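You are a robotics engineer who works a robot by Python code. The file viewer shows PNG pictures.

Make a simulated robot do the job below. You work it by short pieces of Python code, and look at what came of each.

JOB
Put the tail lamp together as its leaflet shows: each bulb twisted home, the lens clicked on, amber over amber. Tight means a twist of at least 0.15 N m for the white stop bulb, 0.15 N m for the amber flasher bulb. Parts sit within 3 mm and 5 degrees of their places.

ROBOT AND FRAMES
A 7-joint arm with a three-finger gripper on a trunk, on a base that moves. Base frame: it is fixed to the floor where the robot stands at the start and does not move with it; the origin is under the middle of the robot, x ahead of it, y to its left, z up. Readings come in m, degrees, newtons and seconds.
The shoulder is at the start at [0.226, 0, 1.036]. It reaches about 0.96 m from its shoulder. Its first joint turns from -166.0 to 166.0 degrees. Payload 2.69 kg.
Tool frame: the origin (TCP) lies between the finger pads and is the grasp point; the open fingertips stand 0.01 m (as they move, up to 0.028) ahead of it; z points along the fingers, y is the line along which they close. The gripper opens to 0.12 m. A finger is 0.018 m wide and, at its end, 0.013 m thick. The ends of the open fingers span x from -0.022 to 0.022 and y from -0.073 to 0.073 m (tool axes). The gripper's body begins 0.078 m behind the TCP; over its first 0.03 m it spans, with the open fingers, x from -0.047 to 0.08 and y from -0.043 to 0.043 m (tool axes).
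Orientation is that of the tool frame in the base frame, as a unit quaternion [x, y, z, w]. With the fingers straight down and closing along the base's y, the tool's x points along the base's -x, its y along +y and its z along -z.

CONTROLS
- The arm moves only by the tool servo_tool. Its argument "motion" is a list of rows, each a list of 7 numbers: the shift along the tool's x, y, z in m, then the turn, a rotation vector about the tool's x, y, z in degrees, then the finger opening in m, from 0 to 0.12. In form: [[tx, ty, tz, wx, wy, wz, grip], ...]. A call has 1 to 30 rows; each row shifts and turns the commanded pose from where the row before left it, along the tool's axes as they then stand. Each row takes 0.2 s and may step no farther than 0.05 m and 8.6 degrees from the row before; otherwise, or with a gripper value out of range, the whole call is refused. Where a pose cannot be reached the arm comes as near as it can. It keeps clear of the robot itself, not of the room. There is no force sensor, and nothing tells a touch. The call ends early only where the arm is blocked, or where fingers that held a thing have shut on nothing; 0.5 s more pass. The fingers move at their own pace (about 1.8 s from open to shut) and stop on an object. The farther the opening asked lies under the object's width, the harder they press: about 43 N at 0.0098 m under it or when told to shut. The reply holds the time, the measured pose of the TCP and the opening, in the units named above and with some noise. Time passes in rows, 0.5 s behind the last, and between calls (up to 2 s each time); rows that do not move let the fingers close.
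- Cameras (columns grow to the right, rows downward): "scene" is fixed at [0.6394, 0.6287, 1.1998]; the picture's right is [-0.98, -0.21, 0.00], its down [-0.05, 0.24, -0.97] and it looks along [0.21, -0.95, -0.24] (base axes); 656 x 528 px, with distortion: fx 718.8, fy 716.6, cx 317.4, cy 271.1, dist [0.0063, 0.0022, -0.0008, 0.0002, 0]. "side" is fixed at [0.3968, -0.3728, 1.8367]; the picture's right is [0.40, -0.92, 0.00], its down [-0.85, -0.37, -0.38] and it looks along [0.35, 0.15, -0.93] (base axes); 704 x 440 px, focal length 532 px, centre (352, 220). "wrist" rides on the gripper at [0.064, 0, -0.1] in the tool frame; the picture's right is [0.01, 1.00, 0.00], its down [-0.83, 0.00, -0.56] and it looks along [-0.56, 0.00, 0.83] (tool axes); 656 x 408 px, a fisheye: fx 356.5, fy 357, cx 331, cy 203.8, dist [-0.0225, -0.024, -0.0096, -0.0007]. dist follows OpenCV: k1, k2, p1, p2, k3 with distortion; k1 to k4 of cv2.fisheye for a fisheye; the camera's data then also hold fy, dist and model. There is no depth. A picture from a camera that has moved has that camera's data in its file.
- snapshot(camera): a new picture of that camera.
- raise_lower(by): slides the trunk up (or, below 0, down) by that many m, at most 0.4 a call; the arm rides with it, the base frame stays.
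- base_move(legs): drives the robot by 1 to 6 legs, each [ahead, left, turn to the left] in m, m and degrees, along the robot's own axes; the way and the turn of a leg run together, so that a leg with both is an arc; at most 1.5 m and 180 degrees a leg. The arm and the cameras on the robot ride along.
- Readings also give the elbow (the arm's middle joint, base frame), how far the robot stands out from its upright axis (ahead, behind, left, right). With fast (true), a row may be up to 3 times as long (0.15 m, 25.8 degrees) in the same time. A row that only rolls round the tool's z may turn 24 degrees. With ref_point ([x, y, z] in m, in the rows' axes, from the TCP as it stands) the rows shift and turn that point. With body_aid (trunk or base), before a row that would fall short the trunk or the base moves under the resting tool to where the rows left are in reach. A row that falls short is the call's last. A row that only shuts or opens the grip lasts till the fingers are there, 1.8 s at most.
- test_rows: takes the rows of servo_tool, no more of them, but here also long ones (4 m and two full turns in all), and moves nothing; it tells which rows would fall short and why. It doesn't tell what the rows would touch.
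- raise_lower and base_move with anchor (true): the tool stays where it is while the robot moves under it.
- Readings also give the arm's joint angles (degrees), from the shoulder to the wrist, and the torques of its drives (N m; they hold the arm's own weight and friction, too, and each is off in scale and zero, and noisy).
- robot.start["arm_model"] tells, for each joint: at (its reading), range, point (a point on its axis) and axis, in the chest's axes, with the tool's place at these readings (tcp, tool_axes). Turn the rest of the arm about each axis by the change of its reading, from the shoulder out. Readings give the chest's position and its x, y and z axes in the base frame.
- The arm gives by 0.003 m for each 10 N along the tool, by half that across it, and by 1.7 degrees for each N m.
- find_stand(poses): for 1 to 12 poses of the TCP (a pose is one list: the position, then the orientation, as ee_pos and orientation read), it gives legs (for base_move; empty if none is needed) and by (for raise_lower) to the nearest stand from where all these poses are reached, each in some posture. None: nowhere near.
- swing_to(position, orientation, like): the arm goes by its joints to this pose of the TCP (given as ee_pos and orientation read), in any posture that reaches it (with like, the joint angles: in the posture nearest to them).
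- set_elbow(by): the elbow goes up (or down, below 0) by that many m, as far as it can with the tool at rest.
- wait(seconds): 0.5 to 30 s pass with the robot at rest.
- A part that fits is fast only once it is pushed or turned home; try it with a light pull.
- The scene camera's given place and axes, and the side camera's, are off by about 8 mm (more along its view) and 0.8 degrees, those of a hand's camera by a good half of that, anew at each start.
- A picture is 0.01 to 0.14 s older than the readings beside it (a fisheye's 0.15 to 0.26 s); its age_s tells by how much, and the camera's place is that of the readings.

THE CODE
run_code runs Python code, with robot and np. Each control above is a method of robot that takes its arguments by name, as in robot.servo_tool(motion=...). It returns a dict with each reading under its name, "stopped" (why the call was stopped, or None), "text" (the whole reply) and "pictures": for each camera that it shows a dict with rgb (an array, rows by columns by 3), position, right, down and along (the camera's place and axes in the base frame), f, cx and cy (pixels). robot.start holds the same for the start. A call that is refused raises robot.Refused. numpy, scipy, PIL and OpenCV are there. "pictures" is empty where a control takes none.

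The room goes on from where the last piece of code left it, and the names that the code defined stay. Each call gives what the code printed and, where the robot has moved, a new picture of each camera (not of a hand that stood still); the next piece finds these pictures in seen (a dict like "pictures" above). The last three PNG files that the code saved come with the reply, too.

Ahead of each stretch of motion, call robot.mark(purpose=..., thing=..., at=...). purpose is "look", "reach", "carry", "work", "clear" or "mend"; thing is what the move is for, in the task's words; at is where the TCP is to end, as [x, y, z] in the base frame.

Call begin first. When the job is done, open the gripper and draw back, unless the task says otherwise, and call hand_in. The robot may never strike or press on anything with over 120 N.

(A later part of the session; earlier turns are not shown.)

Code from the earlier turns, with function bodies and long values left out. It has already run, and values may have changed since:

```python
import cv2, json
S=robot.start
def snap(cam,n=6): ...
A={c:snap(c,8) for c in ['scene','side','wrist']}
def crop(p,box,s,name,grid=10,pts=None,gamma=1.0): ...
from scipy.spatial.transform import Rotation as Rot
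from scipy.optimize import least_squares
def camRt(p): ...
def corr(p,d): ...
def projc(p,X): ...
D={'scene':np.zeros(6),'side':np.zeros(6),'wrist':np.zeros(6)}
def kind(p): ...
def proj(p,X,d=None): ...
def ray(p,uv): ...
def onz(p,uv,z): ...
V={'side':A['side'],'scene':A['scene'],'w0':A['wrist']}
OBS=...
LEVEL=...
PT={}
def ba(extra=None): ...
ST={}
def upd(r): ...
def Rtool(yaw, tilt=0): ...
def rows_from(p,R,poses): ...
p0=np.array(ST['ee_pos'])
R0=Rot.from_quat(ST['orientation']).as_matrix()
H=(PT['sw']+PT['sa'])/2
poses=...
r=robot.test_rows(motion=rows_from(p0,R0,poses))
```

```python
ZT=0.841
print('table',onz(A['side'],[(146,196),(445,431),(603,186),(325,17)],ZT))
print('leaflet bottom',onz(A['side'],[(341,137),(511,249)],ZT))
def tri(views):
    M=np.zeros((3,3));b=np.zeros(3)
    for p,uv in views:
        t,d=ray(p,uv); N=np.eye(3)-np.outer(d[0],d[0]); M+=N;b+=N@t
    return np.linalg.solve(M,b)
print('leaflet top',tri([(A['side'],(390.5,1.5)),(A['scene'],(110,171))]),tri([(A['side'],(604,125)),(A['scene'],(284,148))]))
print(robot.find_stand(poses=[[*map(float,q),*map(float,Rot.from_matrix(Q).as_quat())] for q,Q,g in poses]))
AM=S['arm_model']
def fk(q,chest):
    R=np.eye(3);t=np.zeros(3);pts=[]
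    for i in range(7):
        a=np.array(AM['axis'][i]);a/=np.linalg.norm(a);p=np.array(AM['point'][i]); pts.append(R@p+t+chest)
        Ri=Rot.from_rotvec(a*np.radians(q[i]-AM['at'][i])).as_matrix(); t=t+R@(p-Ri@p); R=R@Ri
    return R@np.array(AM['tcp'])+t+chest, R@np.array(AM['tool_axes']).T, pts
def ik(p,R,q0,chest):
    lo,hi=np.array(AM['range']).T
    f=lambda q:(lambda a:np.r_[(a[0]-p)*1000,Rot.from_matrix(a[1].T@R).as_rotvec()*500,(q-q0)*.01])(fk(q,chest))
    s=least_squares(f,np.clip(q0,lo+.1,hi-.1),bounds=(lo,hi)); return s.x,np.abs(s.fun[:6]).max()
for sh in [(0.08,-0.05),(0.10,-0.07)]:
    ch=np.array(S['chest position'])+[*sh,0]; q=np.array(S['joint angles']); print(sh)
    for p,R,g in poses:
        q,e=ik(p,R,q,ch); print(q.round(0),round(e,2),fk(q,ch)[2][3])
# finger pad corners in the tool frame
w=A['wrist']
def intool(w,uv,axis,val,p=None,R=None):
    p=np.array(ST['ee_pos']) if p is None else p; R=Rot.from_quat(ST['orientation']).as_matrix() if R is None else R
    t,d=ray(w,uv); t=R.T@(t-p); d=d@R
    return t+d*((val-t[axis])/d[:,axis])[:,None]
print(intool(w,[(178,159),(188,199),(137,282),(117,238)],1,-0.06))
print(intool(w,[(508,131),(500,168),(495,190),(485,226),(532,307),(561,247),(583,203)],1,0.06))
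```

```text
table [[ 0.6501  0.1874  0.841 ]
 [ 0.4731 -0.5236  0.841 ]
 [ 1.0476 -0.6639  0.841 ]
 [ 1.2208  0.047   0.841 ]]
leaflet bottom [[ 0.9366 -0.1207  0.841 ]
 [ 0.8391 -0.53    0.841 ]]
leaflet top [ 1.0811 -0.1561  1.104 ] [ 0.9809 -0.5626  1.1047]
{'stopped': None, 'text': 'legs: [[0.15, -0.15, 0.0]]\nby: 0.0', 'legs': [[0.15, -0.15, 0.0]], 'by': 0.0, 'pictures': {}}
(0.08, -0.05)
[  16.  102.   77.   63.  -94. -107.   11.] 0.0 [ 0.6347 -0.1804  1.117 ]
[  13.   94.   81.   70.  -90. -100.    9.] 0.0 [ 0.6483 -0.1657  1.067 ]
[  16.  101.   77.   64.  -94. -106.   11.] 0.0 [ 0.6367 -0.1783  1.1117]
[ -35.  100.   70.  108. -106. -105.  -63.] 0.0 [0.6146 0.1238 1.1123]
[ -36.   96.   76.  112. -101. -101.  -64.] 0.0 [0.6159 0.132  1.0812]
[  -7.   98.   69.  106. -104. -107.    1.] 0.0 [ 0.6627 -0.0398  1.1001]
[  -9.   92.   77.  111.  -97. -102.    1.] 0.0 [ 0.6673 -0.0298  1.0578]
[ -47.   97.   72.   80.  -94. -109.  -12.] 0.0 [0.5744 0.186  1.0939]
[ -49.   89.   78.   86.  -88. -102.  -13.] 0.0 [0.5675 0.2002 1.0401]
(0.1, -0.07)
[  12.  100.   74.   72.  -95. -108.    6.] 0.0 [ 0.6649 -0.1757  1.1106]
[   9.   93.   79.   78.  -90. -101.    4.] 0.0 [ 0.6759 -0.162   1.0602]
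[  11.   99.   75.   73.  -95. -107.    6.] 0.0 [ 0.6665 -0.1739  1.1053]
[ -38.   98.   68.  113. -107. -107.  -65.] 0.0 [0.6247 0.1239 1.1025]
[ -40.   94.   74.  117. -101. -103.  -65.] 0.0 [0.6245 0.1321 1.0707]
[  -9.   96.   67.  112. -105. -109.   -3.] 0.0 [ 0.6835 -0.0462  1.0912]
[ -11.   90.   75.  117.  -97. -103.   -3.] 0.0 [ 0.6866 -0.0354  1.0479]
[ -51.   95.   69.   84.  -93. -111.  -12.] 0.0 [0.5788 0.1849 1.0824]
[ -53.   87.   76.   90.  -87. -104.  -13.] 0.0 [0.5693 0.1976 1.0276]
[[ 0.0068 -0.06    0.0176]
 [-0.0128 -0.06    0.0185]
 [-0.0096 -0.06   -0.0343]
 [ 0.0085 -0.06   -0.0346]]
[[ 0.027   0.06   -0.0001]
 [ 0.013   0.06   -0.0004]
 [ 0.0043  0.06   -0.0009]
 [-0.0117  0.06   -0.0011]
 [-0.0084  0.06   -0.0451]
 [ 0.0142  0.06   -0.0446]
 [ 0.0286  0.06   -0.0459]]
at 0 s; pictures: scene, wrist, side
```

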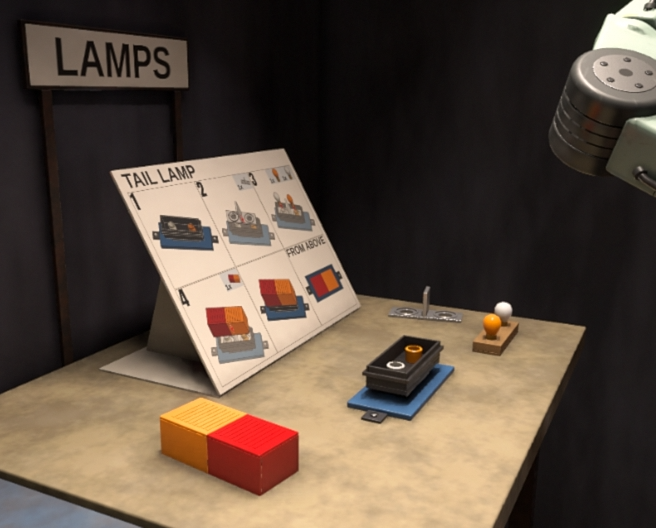

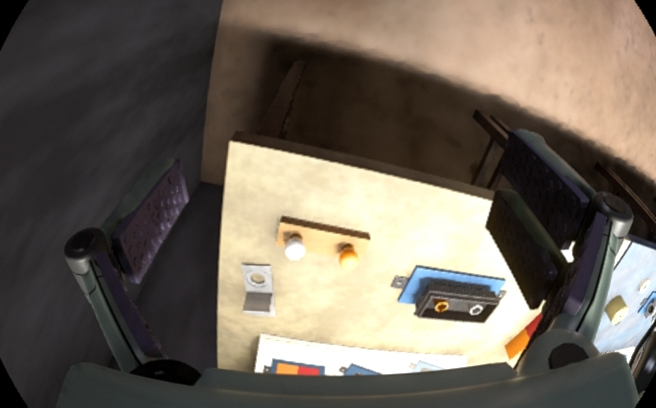

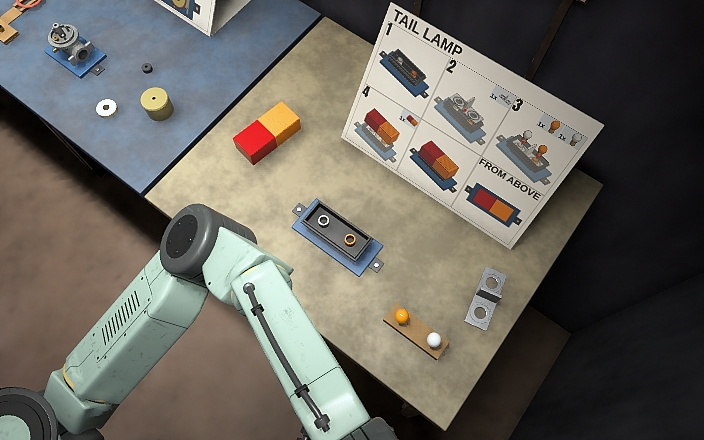

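```python
def show(r):
    upd(r); R=Rot.from_quat(r['orientation']).as_matrix()
    print('t',r['time'],'stop',r['stopped'],'p',r['ee_pos'],'yaw %.2f'%np.degrees(np.arctan2(R[1,1],R[0,1])),'zax',R[:,2],'w',r['width'],'\n  q',r['joint angles'],'tau',r['joint torques'])
    return r
robot.mark(purpose='reach',thing='reflector',at=[0.725,-0.5135,0.899])
r=show(robot.base_move(legs=[[0.10,-0.07,0]])); print(r['text'])
V['w1']=snap('wrist',6)
print(robot.snapshot(camera='wrist')['text'])
p0=np.array(ST['ee_pos']); R0=Rot.from_quat(ST['orientation']).as_matrix()
print(robot.test_rows(motion=rows_from(p0,R0,poses))['text'])
crop(V['w1'],(270,100,600,300),4,'a.png',pts=proj(V['w1'],np.array(list(PT.values()))))
```

```text
t 1.5 stop None p [0.478, -0.4723, 1.113] yaw 89.89 zax [ 0.  0. -1.] w 0.1202 
  q [16.4, 111.0, 59.9, 96.4, -116.9, -115.2, -124.7] tau [-0.98, 16.82, -9.13, -2.37, 0.06, -0.27, -0.02]
time: 1.5
ee_pos: [0.478, -0.4723, 1.113]
orientation: [0.001, 1.0, 0.0, 0.0]
width: 0.1202
joint angles: [16.4, 111.0, 59.9, 96.4, -116.9, -115.2, -124.7]
joint torques: [-0.98, 16.82, -9.13, -2.37, 0.06, -0.27, -0.02]
elbow: [0.6306, -0.1915, 1.1819]
trunk travel left (down, up): [-0.613, 0.0]
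robot x, y, heading: [0.0973, -0.073, -0.2]
stands out: [0.605, 0.306, 0.306, 0.485]
chest position: [0.2262, -0.0696, 1.0364]
chest axes: [[1.0, -0.0001, -0.0004], [0.0001, 1.0, 0.0003], [0.0004, -0.0003, 1.0]]
taken
every row is in reach
at 2 s; pictures: scene, wrist, side, a.png
```

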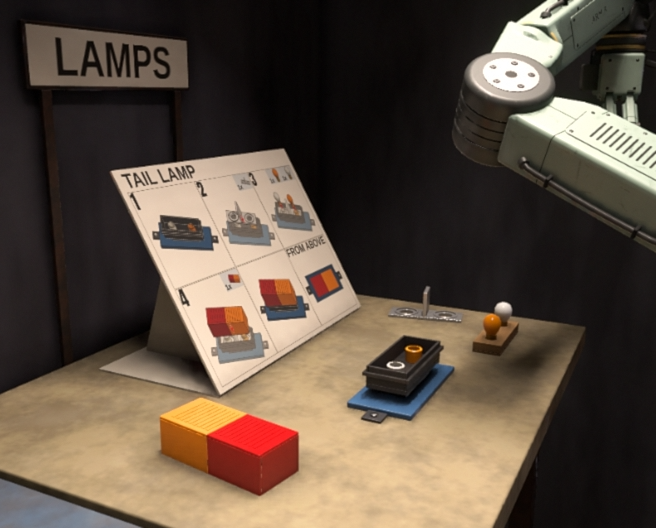

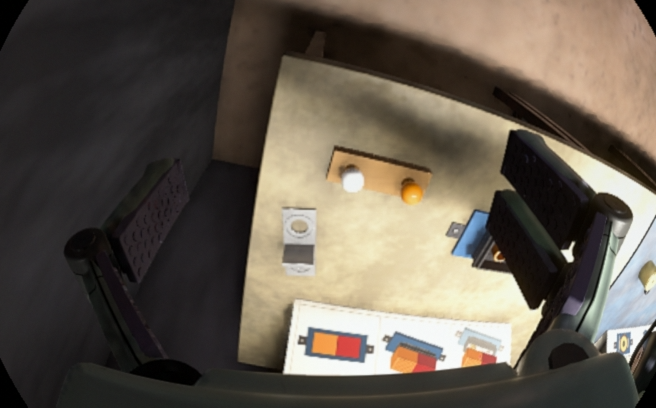

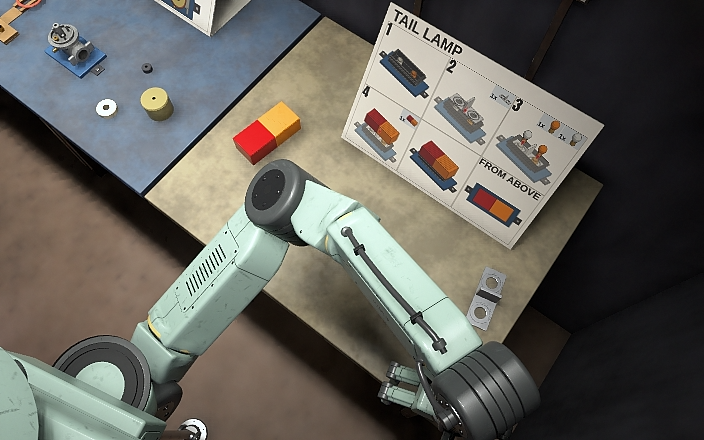

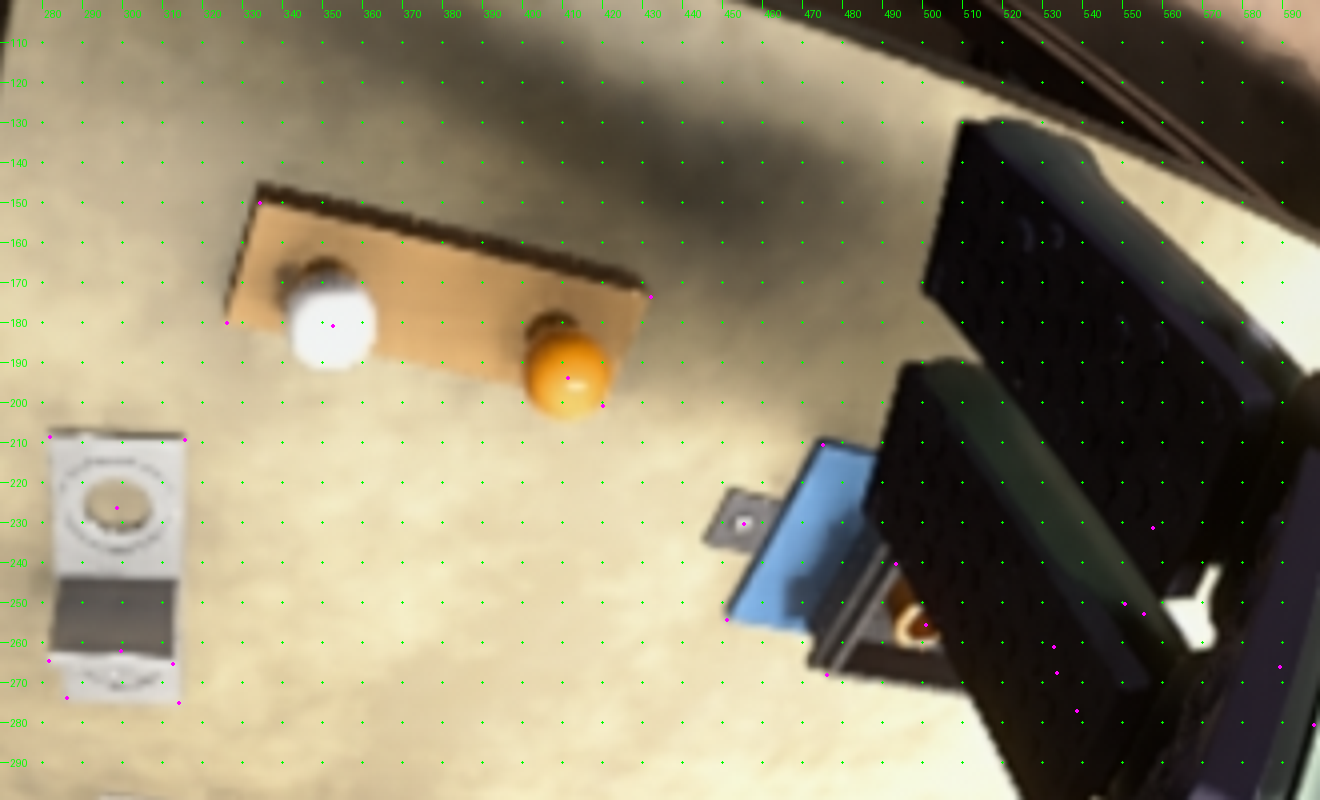

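```python
OBS['w1']=dict(wNR=(334.5,149.5),wNL=(432.3,173.3),wFR=(326.3,179.5),bw=(352.6,181.2),ba=(411.4,193.5),rNR=(282,208.3),rNL=(316,209.3),rFL=(314.3,275.5),rFR=(285.3,274.3),rhN=(298.8,225.8),b2=(455.2,230.3),pNR=(474.5,210),pFR=(451,254.2))
from scipy.spatial.transform import Slerp
from scipy.interpolate import splprep,splev
CMD={'p':np.array(ST['ee_pos']),'R':Rot.from_quat(ST['orientation']).as_matrix(),'g':0.12}
LOG=[]
def run(poses,**kw):
    rows=rows_from(CMD['p'],CMD['R'],poses)
    r=robot.servo_tool(motion=rows,**kw); show(r)
    if r['stopped']: print(r['text'])
    CMD.update(p=np.array(poses[-1][0]),R=poses[-1][1],g=poses[-1][2]); LOG.append((dict(CMD),r))
    print('  err mm',((np.array(r['ee_pos'])-CMD['p'])*1000).round(1))
    return r
def ease(s): return 0.5-0.5*np.cos(np.pi*np.clip(s,0,1))
def path(ctrl,R1=None,g=None,n=10,rspan=(0,1),gspan=(0,1)):
    # Bezier from the commanded pose through control points, eased in time
    P_=np.array([CMD['p'],*ctrl],float); R1=CMD['R'] if R1 is None else R1; g=CMD['g'] if g is None else g
    def bez(u):
        Q=P_.copy()
        while len(Q)>1: Q=Q[:-1]*(1-u)+Q[1:]*u
        return Q[0]
    sl=Slerp([0,1],Rot.from_matrix([CMD['R'],R1])); out=[]
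    def trap(s,a=.25):
        s=np.clip(s,0,1); v=1/(1-a)
        return v*s*s/(2*a) if s<a else (1-v*(1-s)**2/(2*a) if s>1-a else v*(s-a/2))
    for i in range(1,n+1):
        s=i/n
        out.append((bez(ease(s)),sl(trap((s-rspan[0])/(rspan[1]-rspan[0]))).as_matrix(),CMD['g']+(g-CMD['g'])*np.clip((s-gspan[0])/(gspan[1]-gspan[0]),0,1)))
    return out
robot.mark(purpose='reach',thing='reflector',at=[0.725,-0.5135,0.899])
r=run(path([[0.715,-0.513,1.04],[0.725,-0.515,0.94]],Rtool(-1.5),0.03,n=15,gspan=(0,.7)))
print(r['pictures'].keys())
V['w2']=snap('wrist',6); print({a:b for a,b in V['w2'].items() if a!='rgb'})
crop(V['w2'],(180,50,480,250),4,'a.png',pts=proj(V['w2'],np.array(list(PT.values()))))
```

```text
t 4.8 stop None p [0.7243, -0.5136, 0.9395] yaw -1.05 zax [-0.0071  0.0015 -1.    ] w 0.0296 
  q [10.2, 98.1, 79.0, 74.9, -95.5, -102.8, 4.6] tau [-0.89, 23.43, -10.47, 0.79, 0.24, -0.16, -0.07]
  err mm [-0.7  1.4 -0.5]
dict_keys([])
{'position': array([ 0.7278, -0.4482,  1.0389]), 'right': array([ 0.9999, -0.0149, -0.0058]), 'down': array([-0.0092, -0.8327,  0.5537]), 'along': array([-0.0131, -0.5536, -0.8327]), 'f': 356.5, 'cx': 331.0, 'cy': 203.8, 'fy': 357.0, 'dist': array([-0.0225, -0.024 , -0.0096, -0.0007]), 'model': 'fisheye', 'age_s': 0.168}
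at 5 s; pictures: scene, wrist, side, a.png
```

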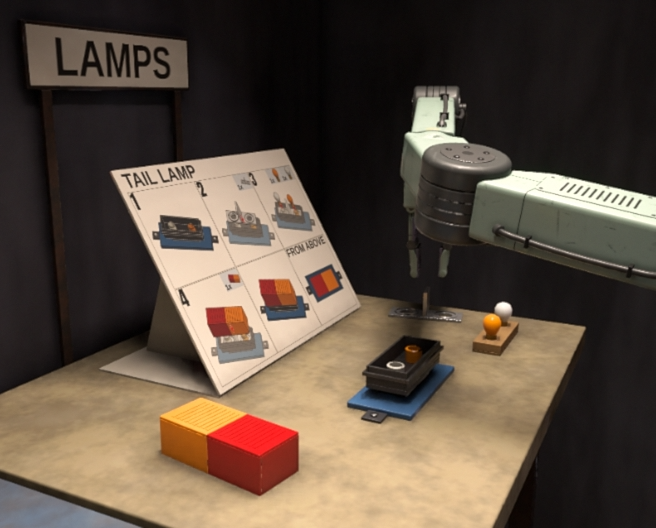

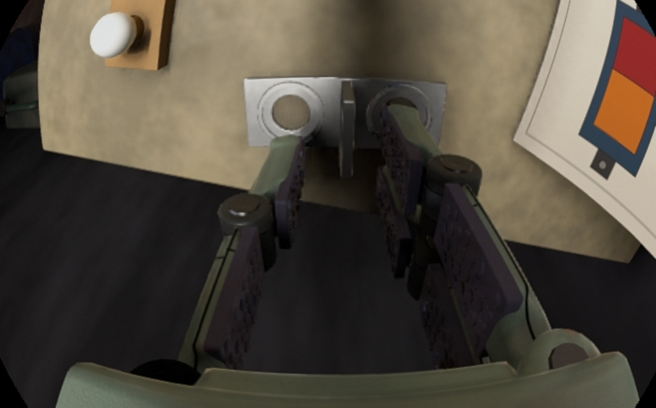

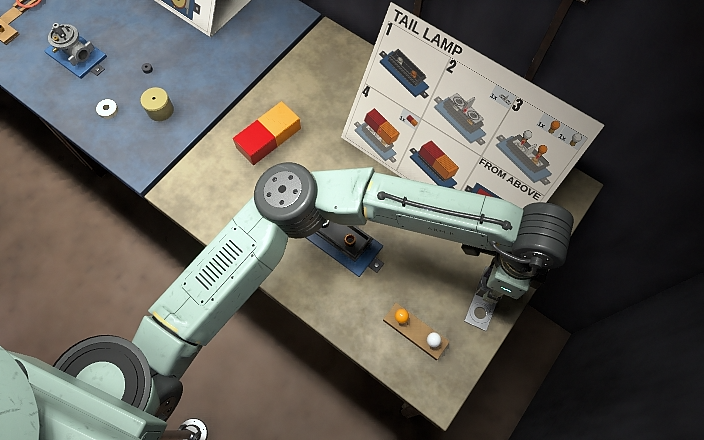

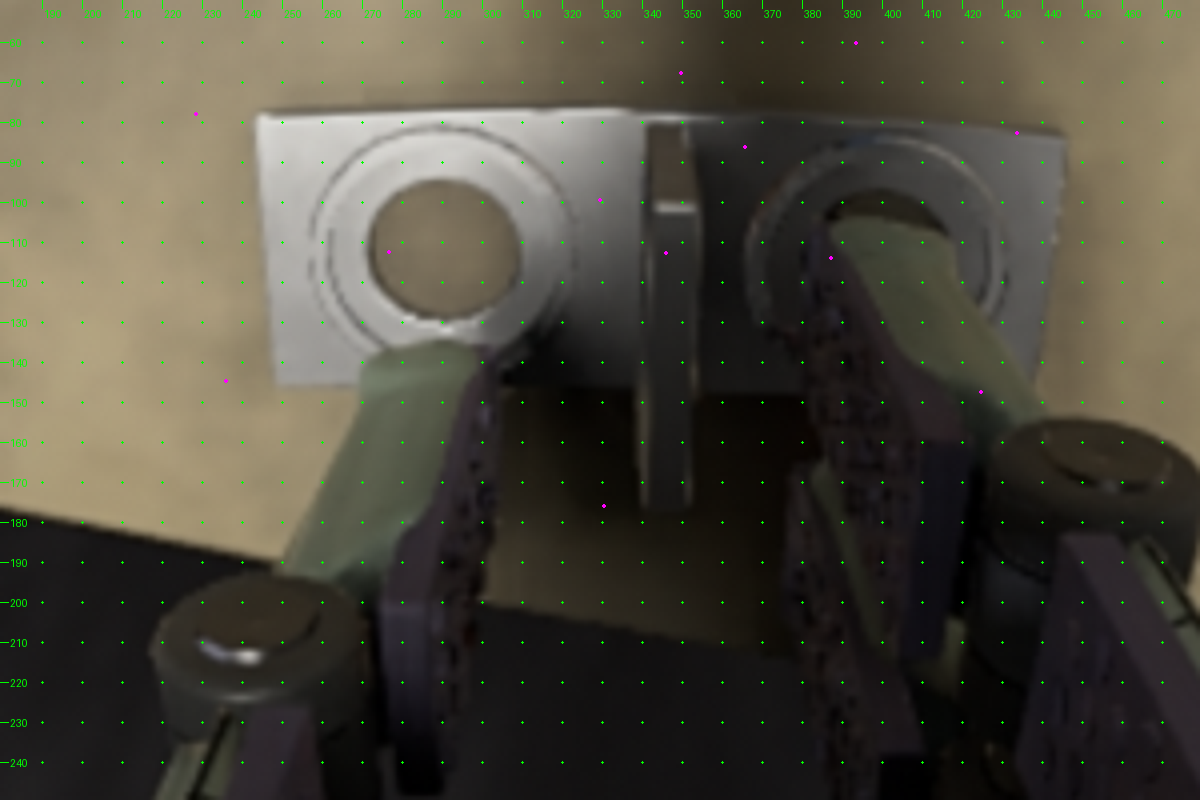

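```python
OBS['w2']=dict(rNL=(243.3,78.2),rNR=(248.5,145.5),rFL=(446.3,83.7),rhN=(290.5,112.7),fL=(348.2,101),fR=(346,177))
ba()
V2s=snap('scene',6)
crop(V2s,(380,230,480,330),10,'a.png',gamma=.6,pts=proj(V2s,np.array([np.array(ST['ee_pos'])+CMD['R']@np.array(v) for v in [(0,0,0),(.009,-.015,.028),(.022,.015,.028),(-.022,.015,.028)]])))
crop(V['w2'],(70,0,200,90),8,'b.png',pts=proj(V['w2'],np.array(list(PT.values()))))
crop(V['w2'],(200,70,500,300),4,'c.png',gamma=.5)
```

```text
side rms 0.23 {}
scene rms 0.21 {}
w0 rms 0.24 {}
w1 rms 0.21 {}
w2 rms 0.14 {}
{'scene': array([-0.0038,  0.0005,  0.0041, -0.004 , -0.0132, -0.0109]), 'side': array([ 0.0042, -0.0009,  0.0078, -0.0047,  0.0097,  0.0005]), 'wrist': array([-0.0046,  0.0024,  0.001 ,  0.0016, -0.0026,  0.0033])}
[0.0034 0.0034 0.0044 0.0024 0.0028 0.003  0.0042 0.0039 0.0037 0.0038 0.0042 0.0026 0.001  0.0018 0.0025 0.002  0.0028 0.002 ]
b1 [ 0.7515 -0.1159  0.8429] [1.3 1.8 3.2]
b2 [ 0.705  -0.3038  0.8428] [1.1 1.1 3.2]
ba [ 0.6246 -0.3844  0.8774] [0.8 0.8 3.1]
bw [ 0.6086 -0.4519  0.8774] [0.7 0.6 3.1]
fL [ 0.7291 -0.4986  0.8828] [0.7 0.7 3.2]
fR [ 0.7282 -0.5383  0.8828] [0.6 0.7 3.2]
hFL [ 0.7676 -0.1558  0.8852] [1.3 1.7 3.1]
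hFR [ 0.7381 -0.2764  0.8852] [1.  1.4 3.1]
hNL [ 0.719  -0.1444  0.8853] [1.2 1.7 3.1]
hNR [ 0.6893 -0.2646  0.8852] [1.  1.4 3.1]
lAL [0.9489 0.0156 0.8791] [2.  2.3 3.2]
lAR [ 0.9265 -0.0378  0.879 ] [1.8 2.1 3.2]
lML [0.8879 0.042  0.8791] [1.9 2.3 3.2]
lMR [ 0.8655 -0.0111  0.879 ] [1.7 2.1 3.2]
lRL [0.8268 0.0679 0.879 ] [1.8 2.3 3.2]
lRR [0.8051 0.0145 0.879 ] [1.7 2.2 3.2]
lbRL [0.8276 0.0678 0.8383] [1.8 2.4 3.2]
lbRR [0.8049 0.0155 0.8382] [1.7 2.2 3.2]
pFL [ 0.7866 -0.1384  0.8444] [1.4 1.7 3.2]
pFR [ 0.7476 -0.3012  0.8444] [1.1 1.1 3.2]
pNL [ 0.711  -0.1198  0.8445] [1.3 1.6 3.1]
pNR [ 0.6705 -0.2828  0.8444] [0.9 1.1 3.1]
rFL [ 0.7881 -0.4993  0.8416] [0.7 0.7 3.2]
rFR [ 0.7866 -0.542   0.8417] [0.9 0.9 3.2]
rNL [ 0.6708 -0.4948  0.8416] [0.6 0.6 3.2]
rNR [ 0.6694 -0.5377  0.8417] [0.6 0.6 3.2]
rhF [ 0.7616 -0.52    0.8421] [0.9 1.2 3.4]
rhN [ 0.6971 -0.5175  0.8421] [0.6 0.6 3.3]
sa [ 0.7214 -0.2408  0.8807] [1.1 1.2 3.1]
sw [ 0.7363 -0.1785  0.8807] [1.2 1.4 3.1]
wFL [ 0.6497 -0.3655  0.8531] [0.9 1.2 3.1]
wFR [ 0.6211 -0.4808  0.8531] [0.8 0.7 3.1]
wNL [ 0.6111 -0.3556  0.8531] [0.8 0.9 3.1]
wNR [ 0.5828 -0.4715  0.8531] [0.7 0.7 3.1]
at 5 s; pictures: a.png, b.png, c.png
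```

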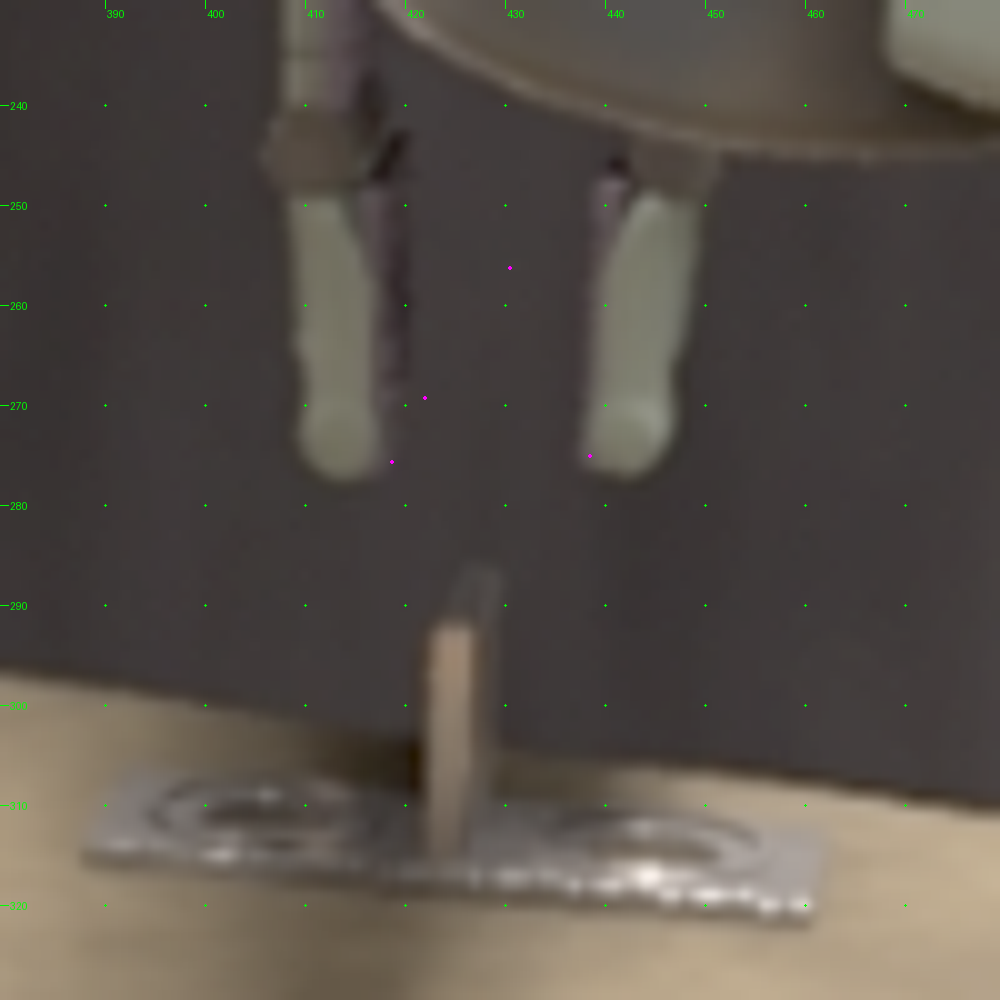

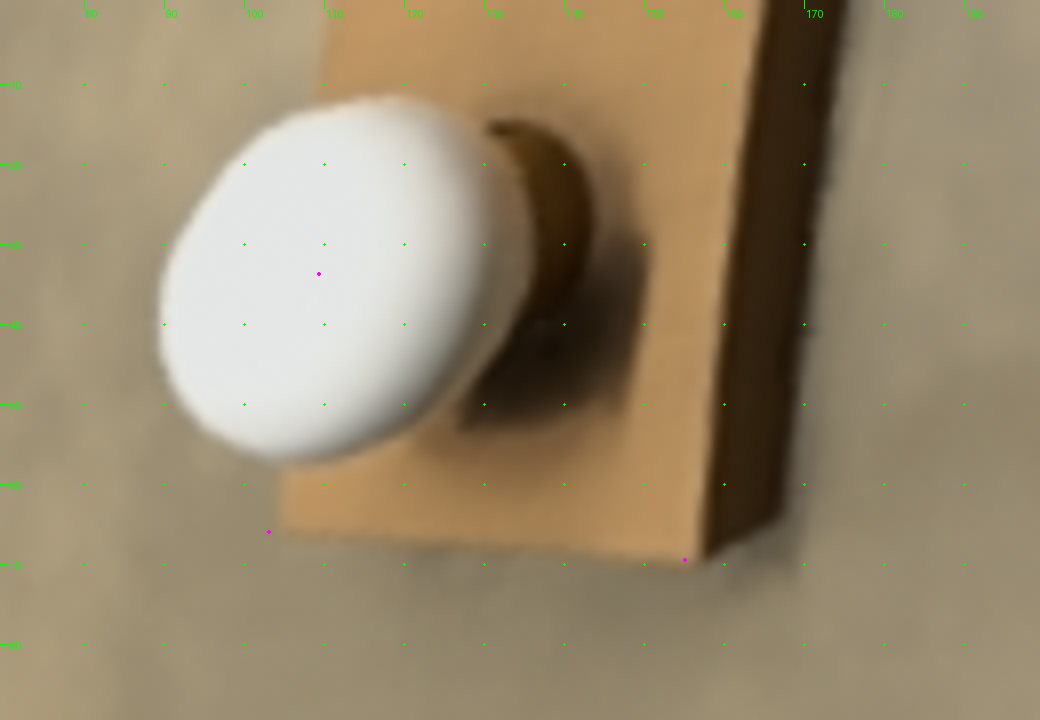

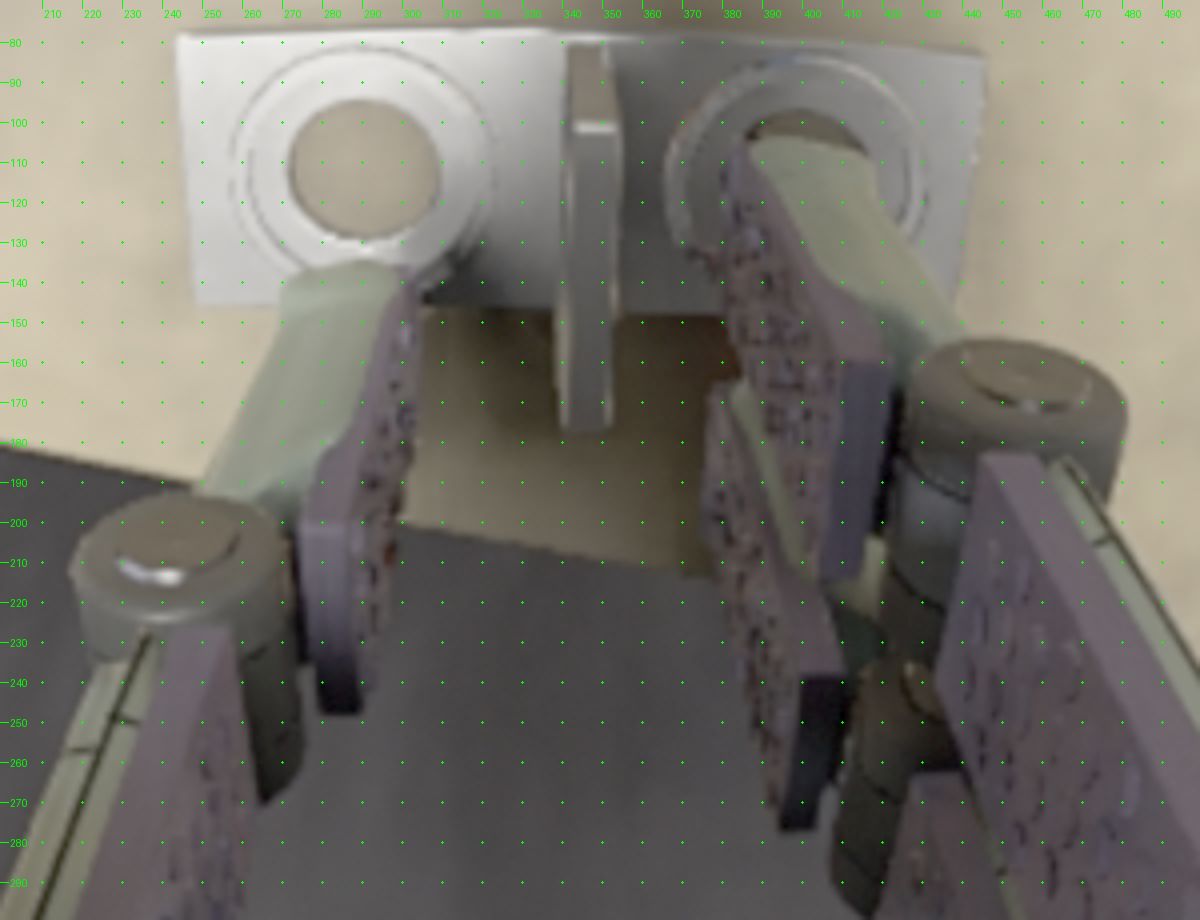

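```python
PAIRS=[(V['w0'],S['ee_pos'],S['orientation']),(V['w1'],[0.478,-0.4723,1.113],[0.001,1,0,0]),(V['w2'],ST['ee_pos'],ST['orientation'])]
def mount():
    global MR,Mt
    Rs=[];ts=[]
    for w,p,q in PAIRS:
        R=Rot.from_quat(q).as_matrix(); Rc,tc=camRt(w); Rs.append(R.T@Rc); ts.append(Rc.T@(np.array(p)-tc))
    MR=Rot.from_matrix(Rs).mean().as_matrix(); Mt=-MR@np.mean(ts,0); print('mount',Mt,np.std(ts,0),np.std([Rot.from_matrix(MR.T@r).as_rotvec(degrees=True) for r in Rs],0))
mount(); print(MR)
def tcp_of(w):
    Rc,tc=camRt(w); R=Rc@MR.T; return tc-R@Mt,R
OBS['w2'].update(wFR=(157.5,70),wNR=(104.5,65.5))
del OBS['w0']['wFR']
# (view, wrist view giving the pose, function of finger params -> tool point, pixel, sigma)
h=0.0148
FO=[('w2','w2',lambda k:(k[0],-h,k[2]),(304,135),1.5),('w2','w2',lambda k:(k[1]+k[0],h,k[2]),(382,105),1.5),('w2','w2',lambda k:(-k[1]+k[0],h,k[2]),(377,166),1.5),
('w2','w2',lambda k:(k[0],-h,k[3]),(287,200),1.5),('w2','w2',lambda k:(-k[0],-h,k[3]),(290,248),1.5),('w2','w2',lambda k:(k[1]+k[0],h,k[3]),(408,160),1.5),('w2','w2',lambda k:(k[1]-k[0],h,k[3]),(404,215),1.5),
('w2','w2',lambda k:(-k[1]+k[0],h,k[3]),(400,238),1.5),('w2','w2',lambda k:(-k[1]-k[0],h,k[3]),(394,277),1.5),
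('w0','w0',lambda k:(k[0],-.06,k[4]),(178,159),1.5),('w0','w0',lambda k:(-k[0],-.06,k[4]),(188,199),1.5),('w0','w0',lambda k:(k[1]+k[0],.06,k[4]),(509,130),1.5),('w0','w0',lambda k:(k[1]-k[0],.06,k[4]),(500,172),1.5),
('w0','w0',lambda k:(-k[1]+k[0],.06,k[4]),(495,190),1.5),('w0','w0',lambda k:(-k[1]-k[0],.06,k[4]),(485,226),1.5),
('scene','w2',lambda k:(.008,-.0223,k[5]),(442,277.3),.7),('scene','w2',lambda k:(.021,.0223,k[5]),(413.7,277.6),.7)]
K0=np.array([.009,.013,.027,-.02,.009,.028]);KS=np.array([.0005,.0005,.001,.005,.001,.0005])
def ba(quiet=False):
    global KF
    names=sorted({n for o in OBS.values() for n in o})
    x0=np.r_[D['scene'],D['side'],D['wrist'],K0,np.concatenate([PT[n] if n in PT else next(onz(V[v],o[n],0.87)[0] for v,o in OBS.items() if n in o) for n in names])]
    ix={n:i for i,n in enumerate(names)}; TC={v:tcp_of(V[v]) for v in V if kind(V[v])=='wrist'}
    def f(x,show=False):
        d={'scene':x[:6],'side':x[6:12],'wrist':x[12:18]}; k=x[18:24]; X=x[24:].reshape(-1,3); r=[(k-K0)/KS]
        for v,o in OBS.items():
            e=proj(V[v],X[[ix[n] for n in o]],d[kind(V[v])])-np.array(list(o.values())); r.append(e.ravel()/0.5)
            if show: print(v,'rms',np.sqrt((e**2).mean()).round(2),{n:q.round(1).tolist() for n,q in zip(o,e) if np.abs(q).max()>1})
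        E=[]
        for v,wv,fn,uv,sg in FO:
            p,R=TC[wv]; e=proj(V[v],p+R@np.array(fn(k)),d[kind(V[v])])[0]-uv; r.append(e/sg); E.append(e.round(1).tolist())
        if show: print('fingers',E,k)
        for kk,s in (('scene',1),('side',1),('wrist',.55)):
            r.append(d[kk]/(s*np.array([.005,.005,.008,.009,.009,.009])))
        for L in LEVEL:
            z=X[[ix[n] for n in L if n in ix],2]; r.append((z-z.mean())/0.0002)
        r.append([(X[ix['rNL'],2]-X[ix['lbRR'],2]-0.003)/0.001])
        return np.concatenate(r)
    s=least_squares(f,x0,loss='soft_l1',f_scale=2,x_scale=0.01); f(s.x,True)
    C=np.linalg.inv(s.jac.T@s.jac); sd=np.sqrt(np.diag(C)); KF=s.x[18:24]
    D.update({'scene':s.x[:6],'side':s.x[6:12],'wrist':s.x[12:18]}); print(D)
    for n in names:
        PT[n]=s.x[24:].reshape(-1,3)[ix[n]]
        if not quiet or n in quiet: print(n,PT[n],(sd[24:].reshape(-1,3)[ix[n]]*1000).round(1))
ba()
print(tcp_of(V['w2']))
# housing floor: socket foot in the scene picture, inner floor corner in the side picture
def zalong(p,xy,uv):
    s=least_squares(lambda z:(proj(p,[*xy,z[0]])[0]-uv),[.87]); return s.x[0],s.fun.round(1)
e=PT['sa'][:2]+0.0115*(np.array([.6394,.6287])-PT['sa'][:2])/np.linalg.norm(np.array([.6394,.6287])-PT['sa'][:2])
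print('floor',zalong(A['scene'],e,(413,363)),'housing bottom',zalong(A['scene'],PT['hNL'][:2],(406.5,396)),'flange',zalong(A['scene'],PT['hNL'][:2]+[-.003,.005],(408,380)))
```

```text
mount [ 0.0648  0.0012 -0.0997] [0.0003 0.0008 0.0003] [0.0134 0.0361 0.1121]
[[ 0.0062 -0.832  -0.5547]
 [ 1.      0.0049  0.0039]
 [-0.0005 -0.5548  0.832 ]]
side rms 0.25 {}
scene rms 0.21 {}
w0 rms 0.25 {}
w1 rms 0.21 {}
w2 rms 0.15 {}
fingers [[0.2, 0.3], [0.1, -0.2], [1.0, -1.2], [6.2, 1.3], [6.6, 1.2], [-2.4, 0.1], [-5.2, -0.2], [-4.4, -0.4], [-4.6, 1.4], [0.8, -0.3], [-0.3, -0.5], [1.1, -0.9], [0.6, -1.0], [0.8, -0.3], [0.7, -0.8], [0.4, -0.6], [-0.3, -0.6]] [ 0.0086  0.0128  0.0266 -0.0203  0.008   0.0284]
{'scene': array([-0.0034,  0.001 ,  0.0062, -0.0018, -0.0124, -0.0089]), 'side': array([ 0.0059, -0.0012,  0.0072, -0.005 ,  0.0082,  0.0009]), 'wrist': array([-0.006 ,  0.0036, -0.0001,  0.003 , -0.0004,  0.0027])}
b1 [ 0.751  -0.1165  0.8444] [1.2 1.4 1.2]
b2 [ 0.7044 -0.3041  0.8444] [1.  0.7 1.2]
ba [ 0.6242 -0.3848  0.8789] [0.6 0.5 0.9]
bw [ 0.6082 -0.4523  0.8789] [0.6 0.5 0.9]
fL [ 0.728  -0.4986  0.8847] [0.3 0.4 1. ]
fR [ 0.7272 -0.5383  0.8847] [0.3 0.5 1. ]
hFL [ 0.767  -0.1564  0.8867] [1.1 1.2 1. ]
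hFR [ 0.7375 -0.2769  0.8866] [0.9 1.1 1. ]
hNL [ 0.7185 -0.1449  0.8867] [1.1 1.2 1. ]
hNR [ 0.6888 -0.2651  0.8866] [0.9 1.1 1. ]
lAL [0.9479 0.0146 0.8807] [1.8 1.7 1.2]
lAR [ 0.9256 -0.0387  0.8807] [1.7 1.5 1.2]
lML [0.8871 0.0412 0.8807] [1.7 1.7 1.2]
lMR [ 0.8647 -0.0118  0.8807] [1.6 1.5 1.2]
lRL [0.8261 0.0673 0.8807] [1.7 1.7 1.2]
lRR [0.8045 0.014  0.8807] [1.5 1.6 1.2]
lbRL [0.8269 0.0671 0.84  ] [1.7 1.8 1.2]
lbRR [0.8043 0.0149 0.84  ] [1.5 1.7 1.2]
pFL [ 0.786  -0.1391  0.846 ] [1.2 1.3 1. ]
pFR [ 0.747  -0.3016  0.846 ] [1.  0.7 1. ]
pNL [ 0.7105 -0.1201  0.846 ] [1.1 1.1 1. ]
pNR [ 0.6701 -0.2831  0.8459] [0.8 0.7 1. ]
rFL [ 0.787  -0.4992  0.8436] [0.4 0.4 0.9]
rFR [ 0.7856 -0.5421  0.8437] [0.7 0.7 0.9]
rNL [ 0.67   -0.4949  0.8436] [0.4 0.3 0.9]
rNR [ 0.6687 -0.5377  0.8437] [0.3 0.4 0.9]
rhF [ 0.7607 -0.52    0.8443] [0.8 1.1 1.3]
rhN [ 0.6962 -0.5175  0.8441] [0.3 0.4 1. ]
sa [ 0.7208 -0.2412  0.8822] [0.9 0.8 1. ]
sw [ 0.7357 -0.1789  0.8822] [1.  0.9 1. ]
wFL [ 0.6493 -0.366   0.8542] [0.7 1.  0.8]
wFR [ 0.6212 -0.4816  0.8542] [0.5 0.4 0.8]
wNL [ 0.6109 -0.356   0.8543] [0.6 0.6 0.8]
wNR [ 0.5827 -0.4719  0.8542] [0.5 0.4 0.8]
(array([ 0.7246, -0.5128,  0.9392]), array([[ 0.0211,  0.9998, -0.0063],
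       [ 0.9998, -0.0211,  0.0014],
       [ 0.0012, -0.0063, -1.    ]]))
floor (np.float64(0.8662957501923975), array([-0.4, -0. ])) housing bottom (np.float64(0.8581487050779799), array([-0.8, -0. ])) flange (np.float64(0.8801602072292128), array([0.6, 0. ]))
at 5 s; pictures: none, as the robot has not moved
```

```python
Mt=np.array([0.0643,0.0003,-0.0998])
FO=[f for i,f in enumerate(FO) if i not in range(3,9)]
ba(quiet=['fL','fR','rNL','rNR','rFL','rFR','sa','sw'])
def sync(w=None):
    w=robot.snapshot(camera='wrist')['pictures']['wrist'] if w is None else w
    p,R=tcp_of(w); print('true tcp',p,'yaw %.2f'%np.degrees(np.arctan2(R[1,1],R[0,1])),'z',R[:,2],'vs cmd mm',((p-CMD['p'])*1000).round(1)); CMD.update(p=p,R=R); return p,R
sync()
c=np.mean([PT[n] for n in['rNL','rNR','rFL','rFR']],0); G=np.array([c[0],c[1],PT['fL'][2]+0.010]); print(G)
robot.mark(purpose='reach',thing='reflector',at=G.tolist())
ps=path([G+[0,0,0.02],G],Rtool(-2.1),0.02,n=5)
r=run(ps+[(G,Rtool(-2.1),0.0)])
V['w3']=snap('wrist',6); print(tcp_of(V['w3']))
crop(V['w3'],(180,70,520,300),3.5,'a.png',gamma=.6,pts=proj(V['w3'],np.array(list(PT.values()))))
```

```text
side rms 0.25 {}
scene rms 0.21 {}
w0 rms 0.26 {}
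w1 rms 0.25 {}
w2 rms 0.17 {}
fingers [[-0.1, 0.4], [-0.4, -0.2], [0.5, -1.0], [0.9, -0.1], [-0.1, -0.1], [0.4, -0.7], [-0.2, -0.4], [-0.0, 0.1], [-0.2, -0.1], [0.3, -0.6], [-0.3, -0.7]] [ 0.0087  0.0129  0.0266 -0.02    0.008   0.0284]
{'scene': array([-0.0033,  0.001 ,  0.0023, -0.002 , -0.0137, -0.0088]), 'side': array([ 0.0048, -0.0014,  0.0051, -0.0043,  0.0084, -0.0001]), 'wrist': array([-0.0048,  0.0028, -0.0008,  0.0011, -0.0017,  0.0018])}
fL [ 0.729  -0.4981  0.8845] [0.3 0.4 1. ]
fR [ 0.7282 -0.5379  0.8845] [0.3 0.5 1. ]
rFL [ 0.7881 -0.4987  0.8432] [0.4 0.4 0.9]
rFR [ 0.7867 -0.5417  0.8433] [0.7 0.7 0.9]
rNL [ 0.6707 -0.4944  0.8432] [0.4 0.3 0.9]
rNR [ 0.6694 -0.5374  0.8433] [0.3 0.4 0.9]
sa [ 0.7213 -0.2401  0.882 ] [0.9 0.8 1. ]
sw [ 0.7363 -0.1776  0.882 ] [1.  0.9 1. ]
true tcp [ 0.7255 -0.5123  0.939 ] yaw -1.21 z [-0.0063  0.0014 -1.    ] vs cmd mm [ 0.5  2.7 -1. ]
[ 0.7287 -0.518   0.8945]
t 7.1 stop None p [0.7294, -0.5175, 0.8957] yaw -1.94 zax [ 0.0028 -0.0029 -1.    ] w 0.0061 
  q [10.0, 95.1, 81.9, 76.0, -92.8, -99.0, 5.4] tau [-1.05, 23.46, -10.58, 1.11, 0.13, -0.22, -0.03]
  err mm [0.7 0.5 1.2]
(array([ 0.7288, -0.5175,  0.8946]), array([[ 0.0389,  0.9992,  0.0042],
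       [ 0.9992, -0.0389, -0.0019],
       [-0.0017,  0.0042, -1.    ]]))
at 7 s; pictures: scene, wrist, side, a.png
```

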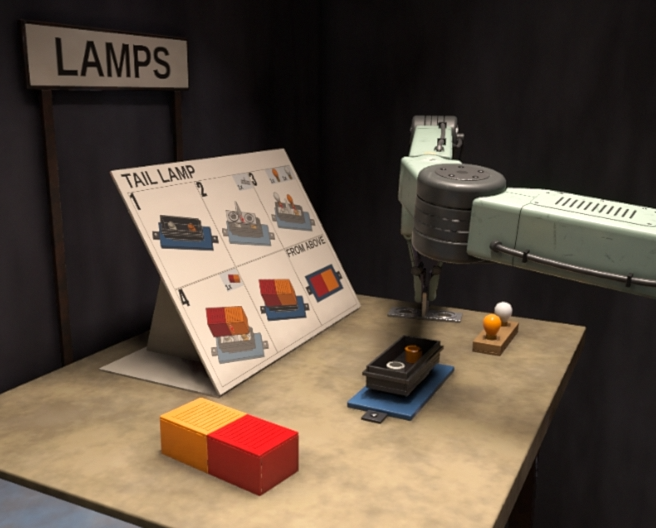

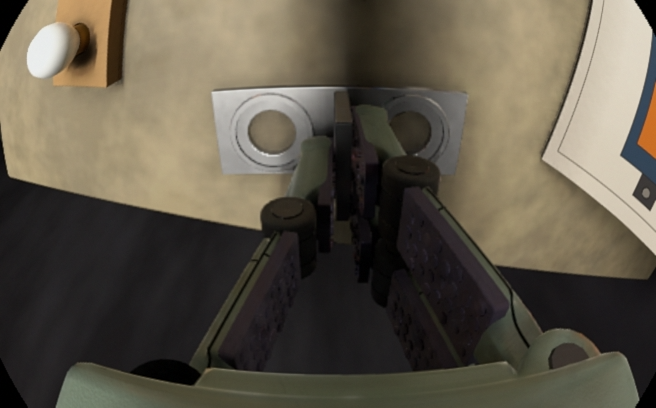

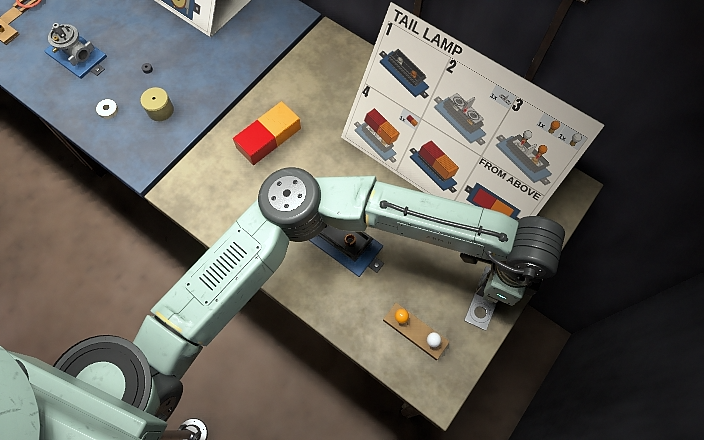

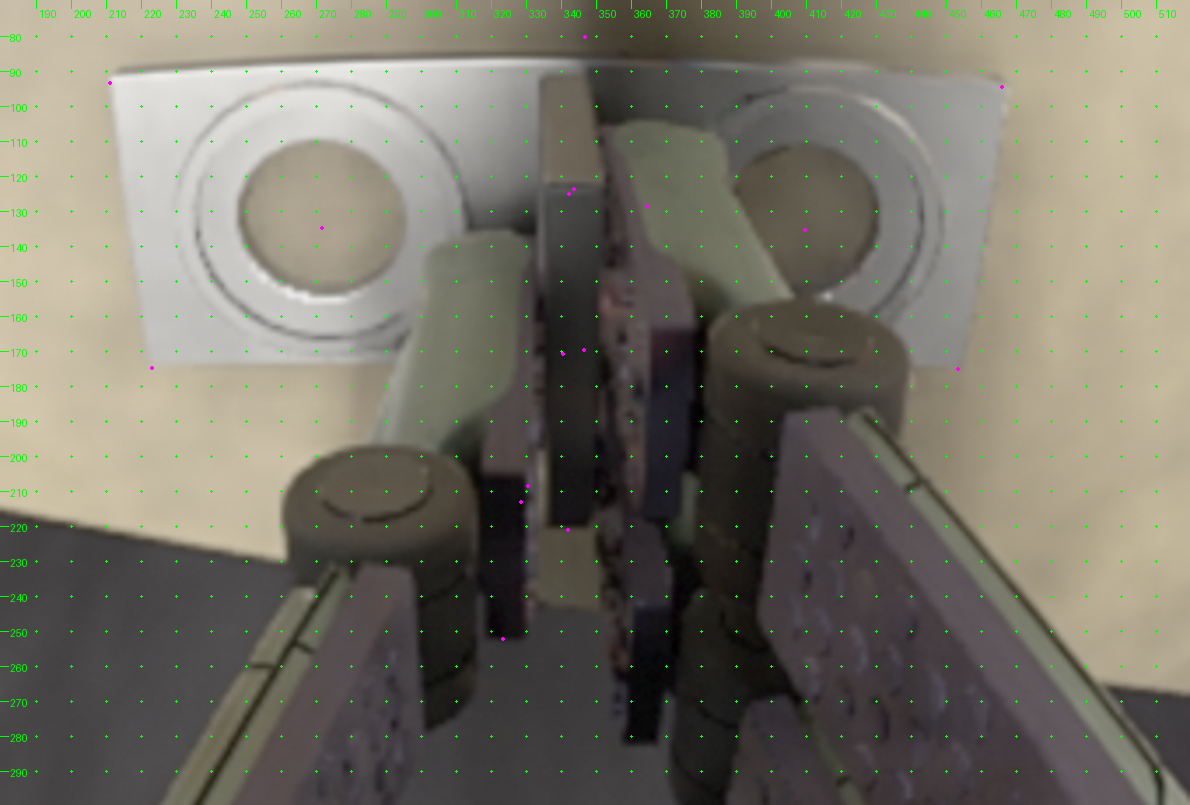

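```python
H=np.mean([PT[n] for n in['hNL','hNR','hFL','hFR','sa','sw']],0); print(H)
robot.mark(purpose='carry',thing='reflector',at=[H[0],H[1],0.919])
ps=path([G+[0,0,0.10],[H[0],H[1]-0.02,1.03],[H[0],H[1],0.957]],Rtool(76.3),0.0,n=16,rspan=(0.1,0.92))
print(np.array([p[0] for p in ps]))
r=run(ps)
V['w4']=snap('wrist',6); print(tcp_of(V['w4']))
S4=snap('scene',6)
hp=np.array([PT[n] for n in PT if n[0] in 'hsp' or n in('b1','b2')])
crop(V['w4'],(150,30,360,210),5,'a.png',gamma=.6,pts=proj(V['w4'],hp))
crop(V['w4'],(330,30,540,210),5,'b.png',gamma=.6,pts=proj(V['w4'],hp))
crop(S4,(340,270,470,425),7,'c.png',gamma=.6)
```

```text
[ 0.7286 -0.2093  0.885 ]
[[ 0.7287 -0.518   0.8973]
 [ 0.7287 -0.5168  0.9056]
 [ 0.7287 -0.5122  0.9183]
 [ 0.7287 -0.5012  0.9341]
 [ 0.7287 -0.4814  0.9511]
 [ 0.7287 -0.4519  0.9673]
 [ 0.7287 -0.4141  0.981 ]
 [ 0.7286 -0.3712  0.9906]
 [ 0.7286 -0.3277  0.9953]
 [ 0.7286 -0.2882  0.9949]
 [ 0.7286 -0.2563  0.9901]
 [ 0.7286 -0.2336  0.9822]
 [ 0.7286 -0.2198  0.9732]
 [ 0.7286 -0.2127  0.9649]
 [ 0.7286 -0.21    0.9591]
 [ 0.7286 -0.2093  0.957 ]]
t 10.6 stop None p [0.7282, -0.2102, 0.959] yaw 75.99 zax [ 0.0074 -0.0049 -1.    ] w 0.0061 
  q [-39.9, 103.4, 74.4, 113.6, -108.4, -98.2, -62.8] tau [-1.17, 16.24, -10.47, -1.4, 0.17, -0.2, 0.01]
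  err mm [-0.4 -0.9  2. ]
(array([ 0.7284, -0.2096,  0.9569]), array([[-0.9695,  0.2449,  0.0065],
       [ 0.2448,  0.9695, -0.006 ],
       [-0.0078, -0.0042, -1.    ]]))
at 11 s; pictures: scene, wrist, side, a.png, b.png, c.png
```

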